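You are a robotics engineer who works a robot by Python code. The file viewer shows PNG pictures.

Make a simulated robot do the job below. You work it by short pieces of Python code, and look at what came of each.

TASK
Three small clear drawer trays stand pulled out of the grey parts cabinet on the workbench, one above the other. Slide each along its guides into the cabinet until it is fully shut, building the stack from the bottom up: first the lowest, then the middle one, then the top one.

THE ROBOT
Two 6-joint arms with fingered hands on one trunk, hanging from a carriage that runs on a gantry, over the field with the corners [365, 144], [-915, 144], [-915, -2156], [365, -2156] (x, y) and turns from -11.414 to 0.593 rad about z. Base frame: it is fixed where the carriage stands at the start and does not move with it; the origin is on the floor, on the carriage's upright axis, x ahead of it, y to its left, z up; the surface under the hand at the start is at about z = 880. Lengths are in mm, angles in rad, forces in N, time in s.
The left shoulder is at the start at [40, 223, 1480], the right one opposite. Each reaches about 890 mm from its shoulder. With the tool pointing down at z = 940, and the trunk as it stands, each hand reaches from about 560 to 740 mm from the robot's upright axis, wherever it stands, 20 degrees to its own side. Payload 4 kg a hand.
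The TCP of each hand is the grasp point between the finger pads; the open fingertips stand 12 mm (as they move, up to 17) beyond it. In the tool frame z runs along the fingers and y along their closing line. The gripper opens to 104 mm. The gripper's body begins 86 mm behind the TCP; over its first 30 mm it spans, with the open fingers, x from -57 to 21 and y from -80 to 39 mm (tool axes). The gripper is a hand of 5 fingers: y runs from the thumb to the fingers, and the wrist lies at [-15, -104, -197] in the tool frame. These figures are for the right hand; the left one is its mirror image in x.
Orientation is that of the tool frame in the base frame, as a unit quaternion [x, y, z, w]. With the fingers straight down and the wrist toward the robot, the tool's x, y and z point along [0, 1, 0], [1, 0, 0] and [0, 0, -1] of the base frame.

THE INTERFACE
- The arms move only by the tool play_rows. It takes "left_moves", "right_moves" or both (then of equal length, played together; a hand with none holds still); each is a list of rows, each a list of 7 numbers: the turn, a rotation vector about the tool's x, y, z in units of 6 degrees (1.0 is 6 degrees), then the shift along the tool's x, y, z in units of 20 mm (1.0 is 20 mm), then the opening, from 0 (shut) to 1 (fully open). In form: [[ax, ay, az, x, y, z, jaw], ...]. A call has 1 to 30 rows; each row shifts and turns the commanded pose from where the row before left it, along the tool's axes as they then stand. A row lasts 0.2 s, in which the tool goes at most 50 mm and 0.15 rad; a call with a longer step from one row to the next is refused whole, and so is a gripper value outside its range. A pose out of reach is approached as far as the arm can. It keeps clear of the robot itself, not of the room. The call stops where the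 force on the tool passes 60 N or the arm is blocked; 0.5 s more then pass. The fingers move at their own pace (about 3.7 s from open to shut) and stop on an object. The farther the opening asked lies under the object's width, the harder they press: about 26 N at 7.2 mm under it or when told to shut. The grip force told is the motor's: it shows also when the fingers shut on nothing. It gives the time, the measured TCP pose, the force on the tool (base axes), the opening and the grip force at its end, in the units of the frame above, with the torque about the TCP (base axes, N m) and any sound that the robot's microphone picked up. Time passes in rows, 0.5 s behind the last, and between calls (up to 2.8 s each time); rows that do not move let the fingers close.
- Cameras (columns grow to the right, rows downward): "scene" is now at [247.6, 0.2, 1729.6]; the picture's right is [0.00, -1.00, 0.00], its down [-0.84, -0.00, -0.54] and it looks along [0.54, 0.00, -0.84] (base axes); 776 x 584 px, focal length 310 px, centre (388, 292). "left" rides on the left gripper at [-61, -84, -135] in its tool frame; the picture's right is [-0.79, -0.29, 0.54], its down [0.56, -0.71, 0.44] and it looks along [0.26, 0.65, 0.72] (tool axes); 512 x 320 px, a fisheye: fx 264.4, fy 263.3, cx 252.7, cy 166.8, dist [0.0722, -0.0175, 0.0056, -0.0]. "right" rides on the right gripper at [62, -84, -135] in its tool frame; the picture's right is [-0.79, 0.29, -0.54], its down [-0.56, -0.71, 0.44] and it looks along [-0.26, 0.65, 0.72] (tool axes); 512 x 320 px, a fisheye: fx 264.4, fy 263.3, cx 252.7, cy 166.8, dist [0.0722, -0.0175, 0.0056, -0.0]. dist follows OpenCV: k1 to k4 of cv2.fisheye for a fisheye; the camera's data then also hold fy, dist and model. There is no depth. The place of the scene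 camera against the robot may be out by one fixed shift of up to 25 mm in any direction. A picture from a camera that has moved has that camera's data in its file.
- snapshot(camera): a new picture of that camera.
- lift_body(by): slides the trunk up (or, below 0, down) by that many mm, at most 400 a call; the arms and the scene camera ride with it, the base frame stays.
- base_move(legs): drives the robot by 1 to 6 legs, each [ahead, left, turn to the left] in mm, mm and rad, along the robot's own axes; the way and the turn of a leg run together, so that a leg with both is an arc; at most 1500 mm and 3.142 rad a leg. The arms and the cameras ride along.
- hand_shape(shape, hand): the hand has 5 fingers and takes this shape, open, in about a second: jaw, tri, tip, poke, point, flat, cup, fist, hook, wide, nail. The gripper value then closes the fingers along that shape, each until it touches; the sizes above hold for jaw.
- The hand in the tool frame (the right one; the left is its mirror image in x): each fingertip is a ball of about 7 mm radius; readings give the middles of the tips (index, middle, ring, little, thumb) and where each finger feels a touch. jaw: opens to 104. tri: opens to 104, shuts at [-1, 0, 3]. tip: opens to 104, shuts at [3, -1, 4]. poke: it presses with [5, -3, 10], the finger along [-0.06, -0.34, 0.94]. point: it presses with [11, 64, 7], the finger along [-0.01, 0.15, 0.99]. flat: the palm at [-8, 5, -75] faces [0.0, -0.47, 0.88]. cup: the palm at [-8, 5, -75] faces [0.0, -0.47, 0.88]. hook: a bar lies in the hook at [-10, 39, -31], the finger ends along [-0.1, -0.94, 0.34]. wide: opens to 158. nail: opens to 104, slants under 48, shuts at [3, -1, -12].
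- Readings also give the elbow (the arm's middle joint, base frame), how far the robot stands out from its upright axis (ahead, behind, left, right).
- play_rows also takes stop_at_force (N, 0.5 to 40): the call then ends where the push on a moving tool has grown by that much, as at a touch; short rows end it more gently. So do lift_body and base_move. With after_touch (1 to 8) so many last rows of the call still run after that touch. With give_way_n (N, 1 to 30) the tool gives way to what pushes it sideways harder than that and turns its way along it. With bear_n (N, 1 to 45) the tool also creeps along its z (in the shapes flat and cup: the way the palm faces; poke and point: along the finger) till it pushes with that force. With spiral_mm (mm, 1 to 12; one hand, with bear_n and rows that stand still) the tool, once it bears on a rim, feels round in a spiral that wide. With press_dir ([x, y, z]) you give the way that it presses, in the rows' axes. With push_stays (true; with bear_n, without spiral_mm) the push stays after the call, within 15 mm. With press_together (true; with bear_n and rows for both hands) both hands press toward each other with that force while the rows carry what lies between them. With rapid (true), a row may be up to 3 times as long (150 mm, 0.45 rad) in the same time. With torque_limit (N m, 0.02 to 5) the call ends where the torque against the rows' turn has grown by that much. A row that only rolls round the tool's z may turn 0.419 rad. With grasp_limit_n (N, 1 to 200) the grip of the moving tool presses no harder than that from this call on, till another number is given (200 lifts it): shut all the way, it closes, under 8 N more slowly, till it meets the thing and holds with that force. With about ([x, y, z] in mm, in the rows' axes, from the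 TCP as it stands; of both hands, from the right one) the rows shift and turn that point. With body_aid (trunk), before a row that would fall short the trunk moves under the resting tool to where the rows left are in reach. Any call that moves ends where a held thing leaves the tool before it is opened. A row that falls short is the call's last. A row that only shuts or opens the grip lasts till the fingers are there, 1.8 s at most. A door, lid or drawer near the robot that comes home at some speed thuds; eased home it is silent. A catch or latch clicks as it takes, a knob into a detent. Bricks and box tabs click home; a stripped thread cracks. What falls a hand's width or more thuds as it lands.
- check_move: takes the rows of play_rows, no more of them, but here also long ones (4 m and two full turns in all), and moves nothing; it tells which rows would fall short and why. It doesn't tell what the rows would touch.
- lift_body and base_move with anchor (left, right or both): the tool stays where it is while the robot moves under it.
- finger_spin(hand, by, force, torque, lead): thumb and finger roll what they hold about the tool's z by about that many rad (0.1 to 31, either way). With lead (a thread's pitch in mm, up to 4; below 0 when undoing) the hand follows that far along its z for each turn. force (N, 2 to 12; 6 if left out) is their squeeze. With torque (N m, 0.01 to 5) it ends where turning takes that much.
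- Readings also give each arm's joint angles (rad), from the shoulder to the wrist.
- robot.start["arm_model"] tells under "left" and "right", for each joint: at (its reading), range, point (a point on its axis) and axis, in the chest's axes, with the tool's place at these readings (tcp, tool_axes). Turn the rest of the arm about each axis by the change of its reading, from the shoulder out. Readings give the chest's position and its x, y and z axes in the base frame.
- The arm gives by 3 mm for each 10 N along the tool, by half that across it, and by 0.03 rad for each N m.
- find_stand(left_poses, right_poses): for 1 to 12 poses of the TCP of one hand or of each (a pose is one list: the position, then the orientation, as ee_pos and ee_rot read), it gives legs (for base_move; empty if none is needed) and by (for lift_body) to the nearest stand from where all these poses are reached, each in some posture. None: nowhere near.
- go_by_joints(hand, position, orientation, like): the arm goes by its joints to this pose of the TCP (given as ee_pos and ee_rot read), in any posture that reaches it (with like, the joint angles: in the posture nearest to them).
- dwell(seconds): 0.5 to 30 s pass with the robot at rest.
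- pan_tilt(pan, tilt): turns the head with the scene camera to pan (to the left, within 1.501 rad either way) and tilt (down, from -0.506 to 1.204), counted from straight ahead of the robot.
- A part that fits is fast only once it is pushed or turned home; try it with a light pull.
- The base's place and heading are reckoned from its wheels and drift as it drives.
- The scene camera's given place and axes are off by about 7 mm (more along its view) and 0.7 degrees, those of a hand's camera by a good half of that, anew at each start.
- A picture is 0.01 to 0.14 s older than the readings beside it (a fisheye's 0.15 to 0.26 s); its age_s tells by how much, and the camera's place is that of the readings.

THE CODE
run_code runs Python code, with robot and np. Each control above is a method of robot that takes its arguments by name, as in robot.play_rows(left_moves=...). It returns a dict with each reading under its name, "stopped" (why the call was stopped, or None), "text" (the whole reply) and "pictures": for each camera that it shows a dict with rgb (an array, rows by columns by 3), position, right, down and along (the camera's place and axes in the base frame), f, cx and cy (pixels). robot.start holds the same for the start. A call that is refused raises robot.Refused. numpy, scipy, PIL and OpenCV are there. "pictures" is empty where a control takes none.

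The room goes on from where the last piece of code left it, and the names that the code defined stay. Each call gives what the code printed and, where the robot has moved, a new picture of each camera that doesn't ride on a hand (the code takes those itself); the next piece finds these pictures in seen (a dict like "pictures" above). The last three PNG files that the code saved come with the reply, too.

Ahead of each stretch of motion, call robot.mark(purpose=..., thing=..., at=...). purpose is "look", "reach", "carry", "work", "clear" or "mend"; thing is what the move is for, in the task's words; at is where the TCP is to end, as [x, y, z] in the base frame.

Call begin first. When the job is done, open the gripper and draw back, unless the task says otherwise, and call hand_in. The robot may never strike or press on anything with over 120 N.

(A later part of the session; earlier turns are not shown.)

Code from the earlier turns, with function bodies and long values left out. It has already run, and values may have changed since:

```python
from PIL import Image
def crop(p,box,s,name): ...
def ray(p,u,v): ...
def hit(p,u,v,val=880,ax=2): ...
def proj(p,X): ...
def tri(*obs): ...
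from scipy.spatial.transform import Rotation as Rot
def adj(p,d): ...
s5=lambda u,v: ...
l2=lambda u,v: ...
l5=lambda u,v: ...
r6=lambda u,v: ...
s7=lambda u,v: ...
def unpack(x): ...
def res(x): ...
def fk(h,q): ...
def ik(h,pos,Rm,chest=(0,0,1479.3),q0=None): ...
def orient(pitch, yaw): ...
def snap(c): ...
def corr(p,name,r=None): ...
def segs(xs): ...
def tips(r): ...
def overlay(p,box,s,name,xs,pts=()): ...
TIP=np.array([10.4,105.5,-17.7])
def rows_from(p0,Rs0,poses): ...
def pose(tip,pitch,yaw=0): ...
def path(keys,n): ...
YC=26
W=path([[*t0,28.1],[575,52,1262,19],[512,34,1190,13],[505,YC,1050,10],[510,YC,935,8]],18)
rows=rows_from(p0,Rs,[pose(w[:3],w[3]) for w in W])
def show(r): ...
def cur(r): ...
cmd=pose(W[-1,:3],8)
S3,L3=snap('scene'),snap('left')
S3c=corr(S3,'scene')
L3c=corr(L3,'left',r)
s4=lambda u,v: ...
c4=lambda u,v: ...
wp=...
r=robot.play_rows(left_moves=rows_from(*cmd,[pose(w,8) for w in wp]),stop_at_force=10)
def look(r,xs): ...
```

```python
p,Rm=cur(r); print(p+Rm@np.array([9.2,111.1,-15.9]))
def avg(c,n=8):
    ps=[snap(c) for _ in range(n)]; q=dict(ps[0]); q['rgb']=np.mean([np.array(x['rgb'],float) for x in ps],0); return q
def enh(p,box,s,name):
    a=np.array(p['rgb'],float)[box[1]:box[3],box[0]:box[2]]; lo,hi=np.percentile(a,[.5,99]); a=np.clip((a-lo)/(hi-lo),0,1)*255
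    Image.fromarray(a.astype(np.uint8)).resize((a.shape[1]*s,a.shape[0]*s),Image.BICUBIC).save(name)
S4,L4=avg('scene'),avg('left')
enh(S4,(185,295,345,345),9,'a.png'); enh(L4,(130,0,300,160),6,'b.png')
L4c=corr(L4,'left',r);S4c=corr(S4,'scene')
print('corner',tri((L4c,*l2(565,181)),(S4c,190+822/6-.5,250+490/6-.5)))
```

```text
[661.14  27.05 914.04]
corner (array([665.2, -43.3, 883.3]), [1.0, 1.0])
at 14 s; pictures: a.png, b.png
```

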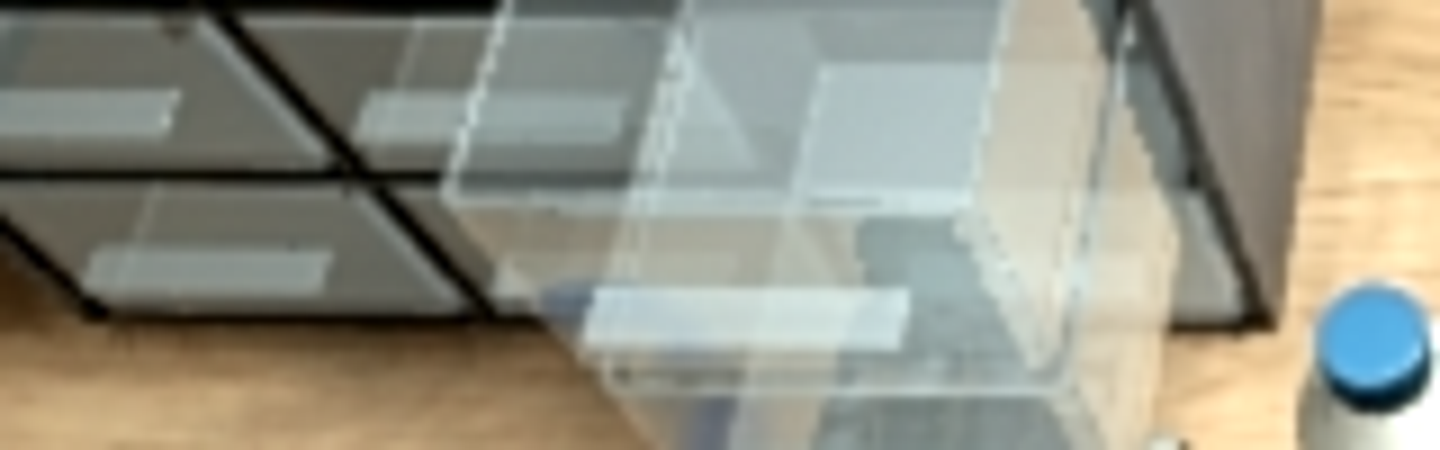

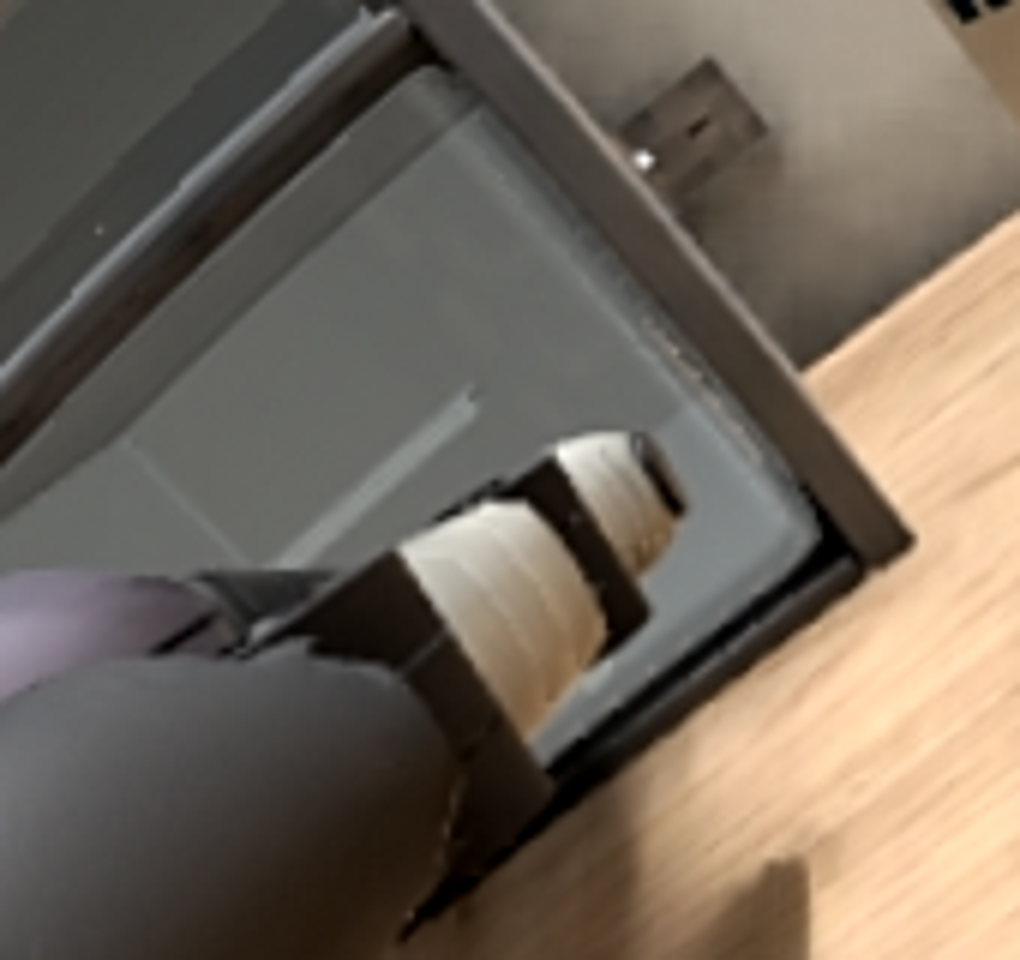

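```python
g=S4['rgb'].mean(2)
np.set_printoptions(linewidth=200)
print(np.arange(310,336))
for u in (203,215,226,231,316,317,318,319,320,321): print(u,g[310:336,u].round().astype(int))
p,Rm=cur(r); t0=p+Rm@TIP; print(t0)
W=np.array([[640,YC,912],[612,YC,913],[578,YC,914],[545,YC,920],[522,YC,940],[518,YC,970],[522,YC,995],[530,YC,1010]])
rows=rows_from(p,Rm,[pose(w,8) for w in W]); print(robot.check_move(left_moves=rows)['text'])
```

```text
[310 311 312 313 314 315 316 317 318 319 320 321 322 323 324 325 326 327 328 329 330 331 332 333 334 335]
203 [ 89  85  78  66  37  72  88  84  83  83  84  84  92 104 104 104 104  94  76  60  39  55  69  78  89  90]
215 [ 86  85  79  73  36  62  88  85  84  85  84  83  91 106 106 106 106  97  77  64  35  54  64  71  82  88]
226 [104  90  82  70  34  45  50  77  95  93  86  83  83  83  82  82  82  83  76  63  34  42  57  63  72  77]
231 [106  88  81  77  37  61  90  81  72  59  34  33  58  87  95  87  82  81  77  69  36  41  57  62  71  78]
316 [ 69  74  78  78  74  74  92 103 101 104 105 109 109 109 109 108 108 110 109  98  79  53  93 115 122 124]
317 [ 60  60  64  60  48  53  87 112 112 109 107 107 107 107 108 109 109 111 110 100  82  55  91 109 124 127]
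318 [ 75  68  68  64  61  61  79  99 108 115 113 112 111 110 109 110 110 111 111 100  80  54  89 109 126 132]
319 [100  94  85  72  69  66  59  64  78  93 100 105 115 115 112 110 110 111 111 100  80  54  94 116 130 137]
320 [101 101 101  97  91  80  63  58  58  60  71  83 100 115 117 118 114 113 112 102  80  55  99 124 132 140]
321 [ 98  98  98  99 100  99  90  81  71  61  59  59  65  86 102 116 119 118 114 102  74  51  95 124 129 137]
[655.27  28.24 913.73]
every row is in reach
left fingertips at the last pose, as now bent (base frame): [[519.0, 1.0, 1008.0], [531.0, 26.0, 1006.0], [522.0, 51.0, 1012.0], [497.0, 75.0, 1017.0], [476.0, -25.0, 1021.0]]
at 14 s; pictures: scene
```

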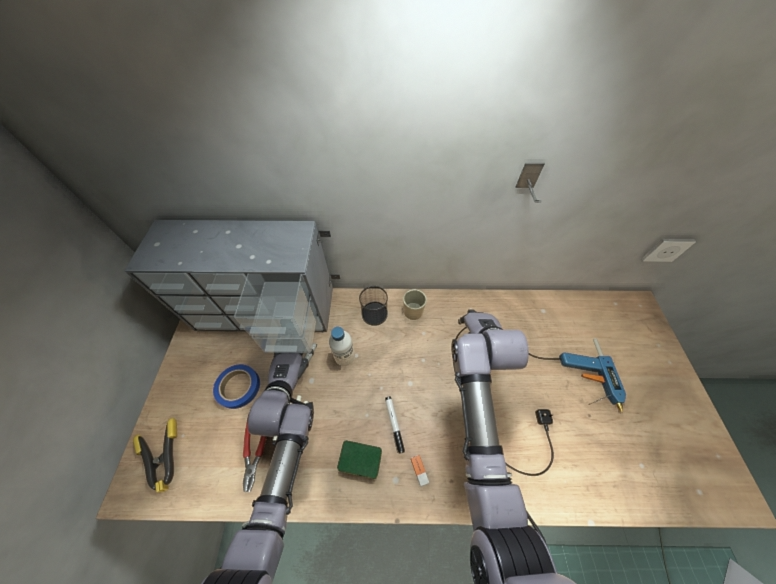

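```python
W[-1,2]=1011
robot.mark(purpose='reach',thing='middle drawer tray',at=pose(W[-1],8)[0].tolist())
r=robot.play_rows(left_moves=rows_from(p,Rm,[pose(w,8) for w in W])); show(r)
t=tips(r)[1]
assert r['stopped'] is None and 1003<t[2]<1016 and abs(t[1]-YC)<6 and t[0]<540
p,Rm=cur(r)
wp=[[x,YC,1011] for x in list(np.arange(544,645,10))+[650,654,657,660,663,666,669]]
robot.mark(purpose='work',thing='middle drawer tray',at=pose([657,YC,1011],8)[0].tolist())
r=robot.play_rows(left_moves=rows_from(p,Rm,[pose(w,8) for w in wp]),stop_at_force=10); show(r)
S5,L5=avg('scene'),avg('left')
enh(S5,(185,262,345,352),8,'a.png'); enh(L5,(0,0,512,320),2,'b.png')
```

```text
stopped: None t 16.6
left_ee_pos: [438.2, 15.8, 959.2]
left_ee_rot: [0.696, 0.698, 0.121, 0.119]
left_contact_force: [0.3, -0.4, -0.6]
left_moment: [-0.02, -0.03, 0.0]
left_width: 0.3
left_finger_force: 0.2
left_shape: flat
left_fingertips: [[-14.8, 92.3, -21.9], [10.6, 103.4, -18.1], [35.3, 96.7, -24.3], [58.6, 75.1, -36.6], [-41.4, 56.0, -46.6]]
left_joint angles: [-0.304, -0.072, 0.0, 1.868, -0.042, -0.576, -0.033]
left_elbow: [-35.1, -38.0, 1145.4]
left joints allow a turn about the tool's z of: [2.443, -0.349]
chest position: [0.6, -234.2, 1479.0]
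tips [[517.9, 1.1, 1010.7], [529.6, 26.6, 1010.9], [521.1, 51.2, 1014.5], [496.5, 74.5, 1018.9], [475.5, -25.6, 1021.7]]
stopped: stopped in row 16 (left hand): the force on the tool changed by as much as was asked; the commanded pose now lies on the row's line, as far along as the tool got t 22.6
left_ee_pos: [561.0, 15.0, 957.9]
left_ee_rot: [0.698, 0.694, 0.127, 0.124]
left_contact_force: [-2.0, 0.4, 1.1]
left_moment: [0.01, -0.18, 0.0]
left_width: 0.3
left_finger_force: 0.0
left_shape: flat
left_fingertips: [[-14.8, 92.3, -21.9], [10.3, 106.7, -20.0], [35.3, 96.7, -24.3], [58.6, 75.1, -36.6], [-41.4, 56.0, -46.6]]
left_touch: [-, [10.8, 114.5, -19.2], -, -, -]
left_joint angles: [0.045, -0.051, 0.0, 1.52, -0.051, -0.562, -0.005]
left_elbow: [87.2, -29.3, 1139.9]
left joints allow a turn about the tool's z of: [2.967, -0.873]
chest position: [0.4, -234.2, 1479.0]
heard: click
stopped in row 16 (left hand): the force on the tool changed by as much as was asked; the commanded pose now lies on the row's line, as far along as the tool got
tips [[639.8, -0.5, 1010.6], [654.0, 24.6, 1014.0], [643.3, 49.6, 1014.6], [618.9, 73.0, 1018.7], [597.0, -26.9, 1020.9]]
at 23 s; pictures: scene, a.png, b.png
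```

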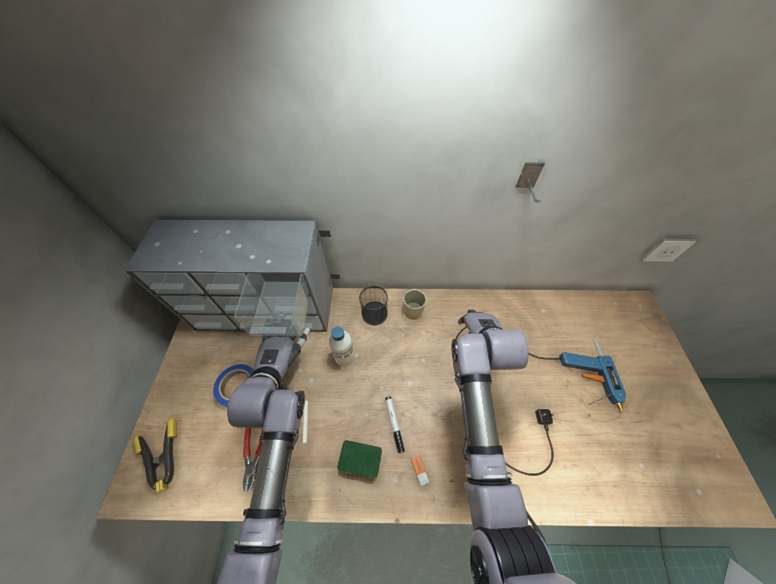

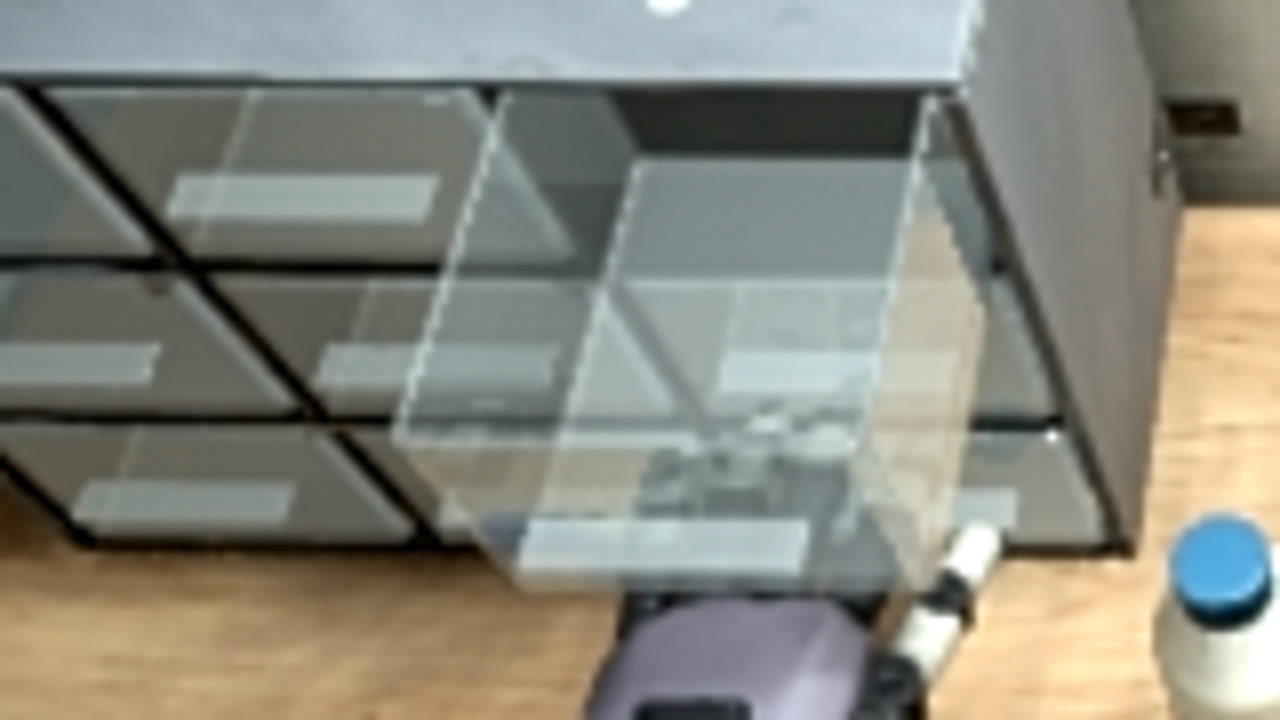

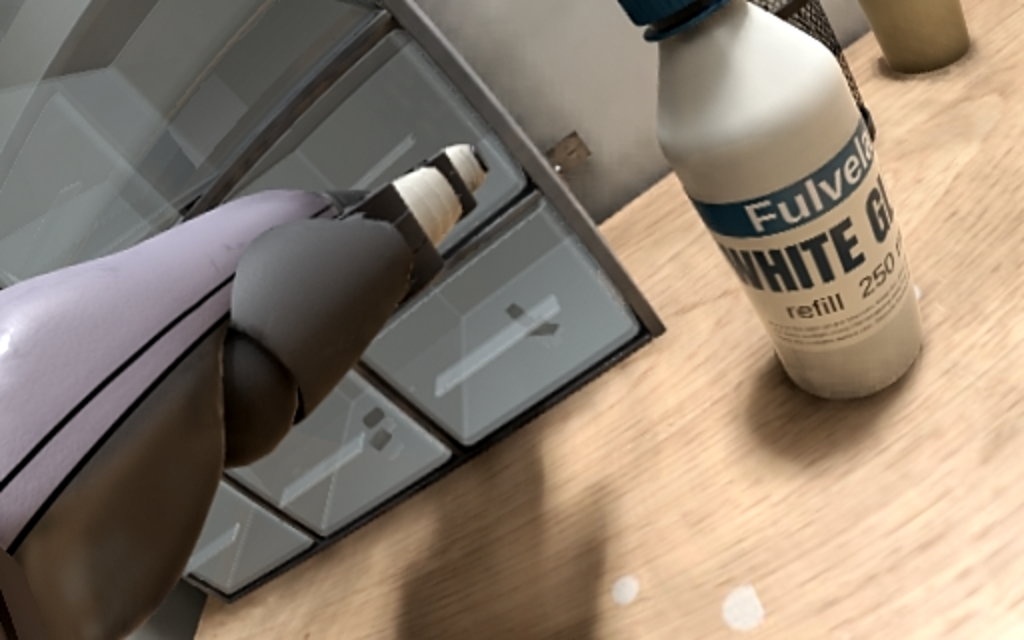

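```python
p,Rm=cur(r)
W2=W+[0,0,99]
rows=rows_from(p,Rm,[pose(w,8) for w in W2])
wp=[[x,YC,1110] for x in list(np.arange(544,645,10))+[650,654,657,660,663,666,669]]
c=robot.check_move(left_moves=rows_from(p,Rm,[pose(w,8) for w in list(W2)+wp]))['text']; print(c)
assert c.startswith('every row')
robot.mark(purpose='reach',thing='top drawer tray',at=pose(W2[-1],8)[0].tolist())
r=robot.play_rows(left_moves=rows); show(r)
t=tips(r)[1]
assert r['stopped'] is None and 1102<t[2]<1118 and abs(t[1]-YC)<6 and t[0]<540
p,Rm=cur(r)
robot.mark(purpose='work',thing='top drawer tray',at=pose([656,YC,1110],8)[0].tolist())
r=robot.play_rows(left_moves=rows_from(p,Rm,[pose(w,8) for w in wp]),stop_at_force=10); show(r)
S6,L6=avg('scene'),avg('left')
enh(S6,(185,262,345,352),8,'a.png'); enh(L6,(0,0,512,320),2,'b.png')
```

```text
every row is in reach
left fingertips at the last pose, as now bent (base frame): [[658.0, 2.0, 1108.0], [671.0, 27.0, 1111.0], [661.0, 52.0, 1112.0], [636.0, 76.0, 1116.0], [615.0, -24.0, 1121.0]]
stopped: None t 24.6
left_ee_pos: [438.6, 16.5, 1058.0]
left_ee_rot: [0.695, 0.699, 0.118, 0.121]
left_contact_force: [0.1, -0.7, -0.8]
left_moment: [0.0, -0.01, 0.01]
left_width: 0.3
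left_finger_force: 0.1
left_shape: flat
left_fingertips: [[-14.8, 92.3, -21.9], [9.9, 106.4, -18.9], [35.3, 96.7, -24.3], [58.6, 75.1, -36.6], [-41.4, 56.0, -46.6]]
left_joint angles: [-0.278, -0.096, 0.0, 2.18, -0.037, -0.916, -0.063]
left_elbow: [-26.6, -45.0, 1143.9]
left joints allow a turn about the tool's z of: [2.094, -0.175]
chest position: [0.5, -234.1, 1479.0]
tips [[518.4, 2.4, 1109.5], [532.6, 27.1, 1111.2], [521.5, 52.5, 1112.9], [496.9, 75.7, 1117.2], [476.1, -24.4, 1120.8]]
stopped: stopped in row 15 (left hand): the force on the tool changed by as much as was asked; the commanded pose now lies on the row's line, as far along as the tool got t 30.4
left_ee_pos: [560.9, 15.1, 1057.3]
left_ee_rot: [0.697, 0.695, 0.122, 0.127]
left_contact_force: [-0.5, 0.6, -0.4]
left_moment: [0.04, -0.06, 0.01]
left_width: 0.3
left_finger_force: 0.1
left_shape: flat
left_fingertips: [[-14.8, 92.3, -21.9], [10.3, 106.4, -20.9], [35.3, 96.7, -24.3], [58.6, 75.1, -36.6], [-41.4, 56.0, -46.6]]
left_touch: [-, [12.8, 113.5, -17.8], -, -, -]
left_joint angles: [0.066, -0.063, 0.0, 1.826, -0.038, -0.892, -0.024]
left_elbow: [93.1, -34.1, 1139.4]
left joints allow a turn about the tool's z of: [2.269, -0.349]
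chest position: [0.7, -234.2, 1479.0]
heard: click
stopped in row 15 (left hand): the force on the tool changed by as much as was asked; the commanded pose now lies on the row's line, as far along as the tool got
tips [[639.8, 0.3, 1109.9], [653.5, 25.4, 1113.7], [643.3, 50.4, 1113.4], [618.9, 73.9, 1117.3], [597.1, -26.0, 1120.7]]
at 30 s; pictures: scene, a.png, b.png
```

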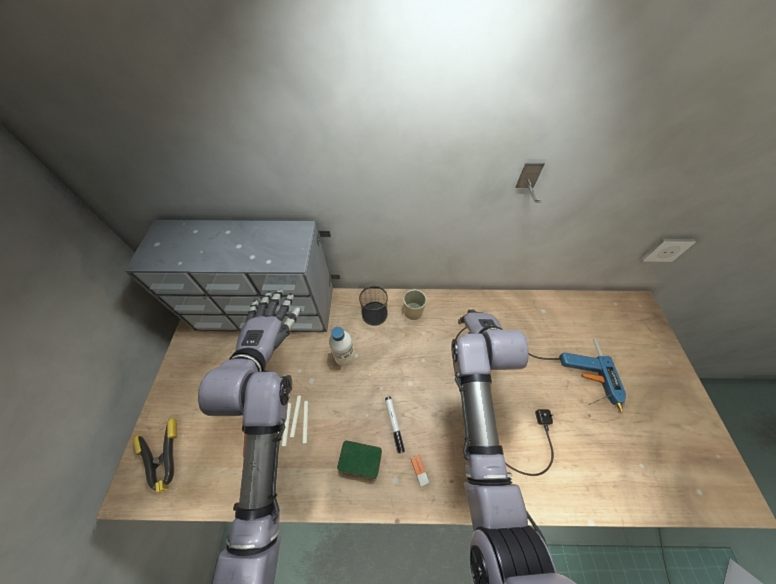

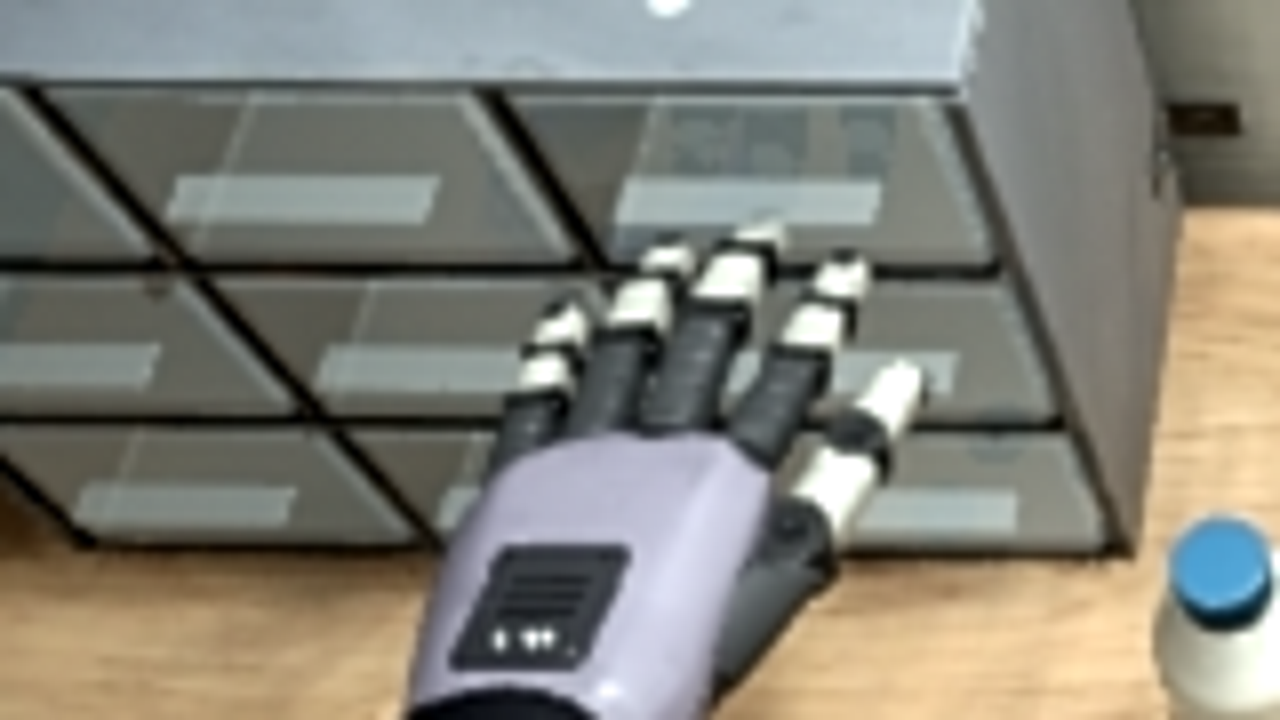

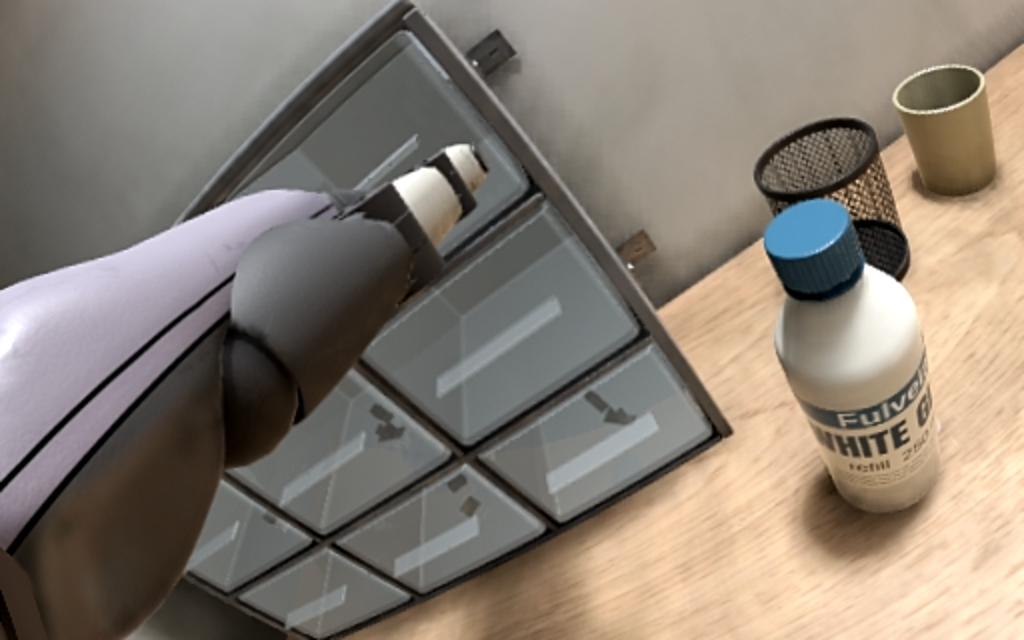

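```python
p,Rm=cur(r)
wp=[[x,YC,1110] for x in (642,618,588,558,532,518)]
robot.mark(purpose='clear',thing='top drawer tray',at=pose(wp[-1],8)[0].tolist())
r=robot.play_rows(left_moves=rows_from(p,Rm,[pose(w,8) for w in wp])); show(r)
S7,L7=avg('scene'),avg('left')
enh(S7,(120,255,360,375),6,'a.png'); enh(L7,(0,0,512,320),2,'b.png')
```

```text
stopped: None t 32.1
left_ee_pos: [425.8, 15.5, 1058.1]
left_ee_rot: [0.695, 0.697, 0.125, 0.123]
left_contact_force: [-0.9, -1.0, 0.4]
left_moment: [0.01, 0.0, -0.02]
left_width: 0.3
left_finger_force: 0.0
left_shape: flat
left_fingertips: [[-15.4, 94.6, -21.2], [10.3, 106.4, -20.9], [35.3, 96.7, -24.3], [58.6, 75.1, -36.6], [-41.4, 56.0, -46.6]]
left_joint angles: [-0.326, -0.113, 0.0, 2.208, -0.042, -0.88, -0.084]
left_elbow: [-43.1, -51.6, 1147.1]
left joints allow a turn about the tool's z of: [2.094, 0.0]
chest position: [0.7, -234.2, 1479.0]
tips [[507.3, 0.2, 1110.6], [518.4, 26.0, 1114.5], [508.0, 50.9, 1114.4], [483.4, 74.2, 1118.5], [462.4, -25.9, 1121.1]]
at 32 s; pictures: scene, a.png, b.png
```

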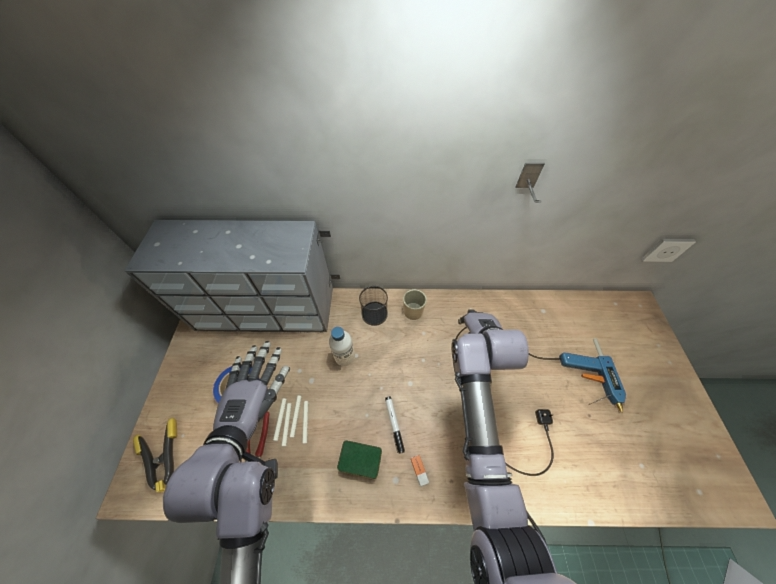

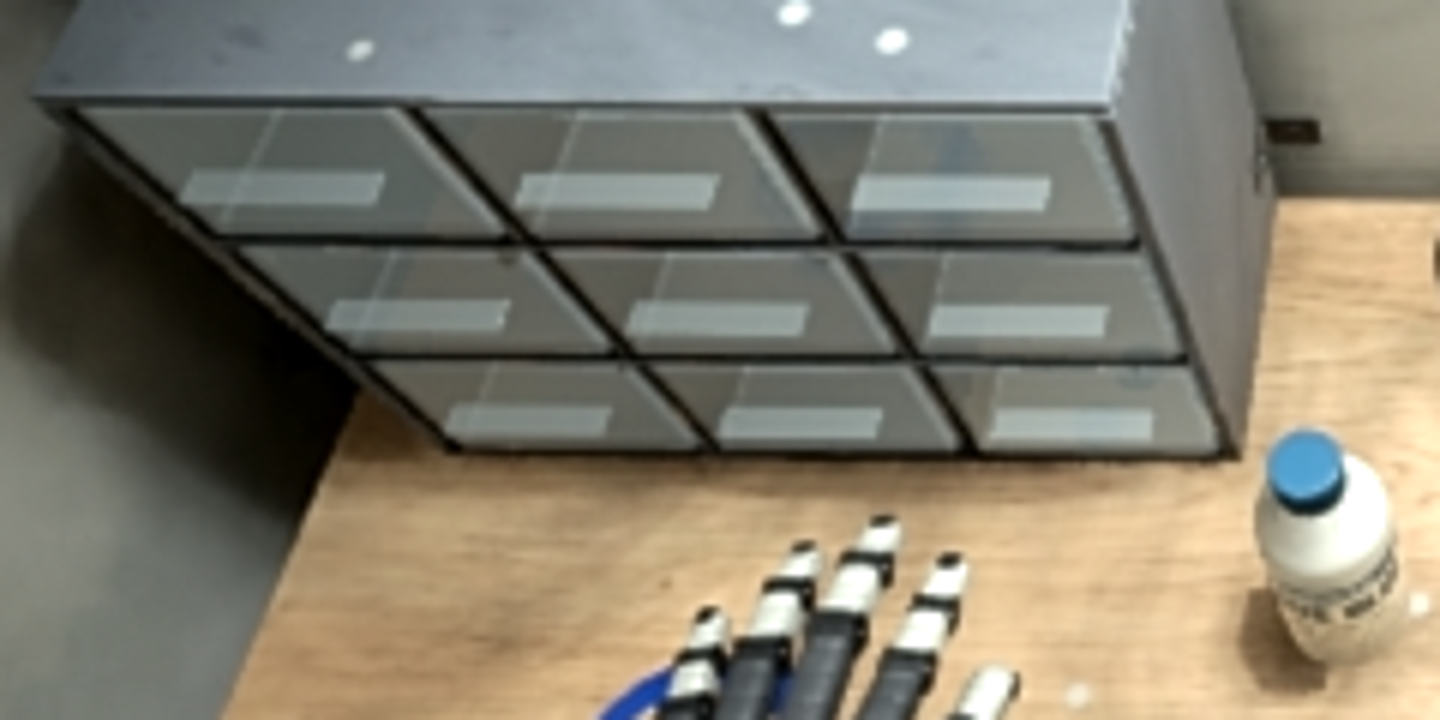

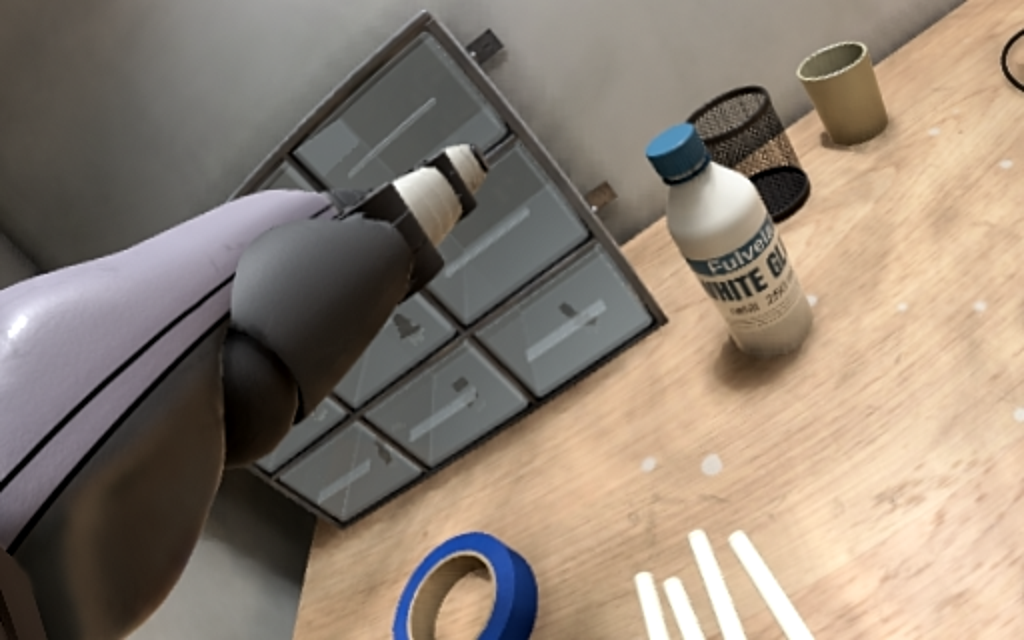

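Request:
hand_in()

```text
Handed in.
```

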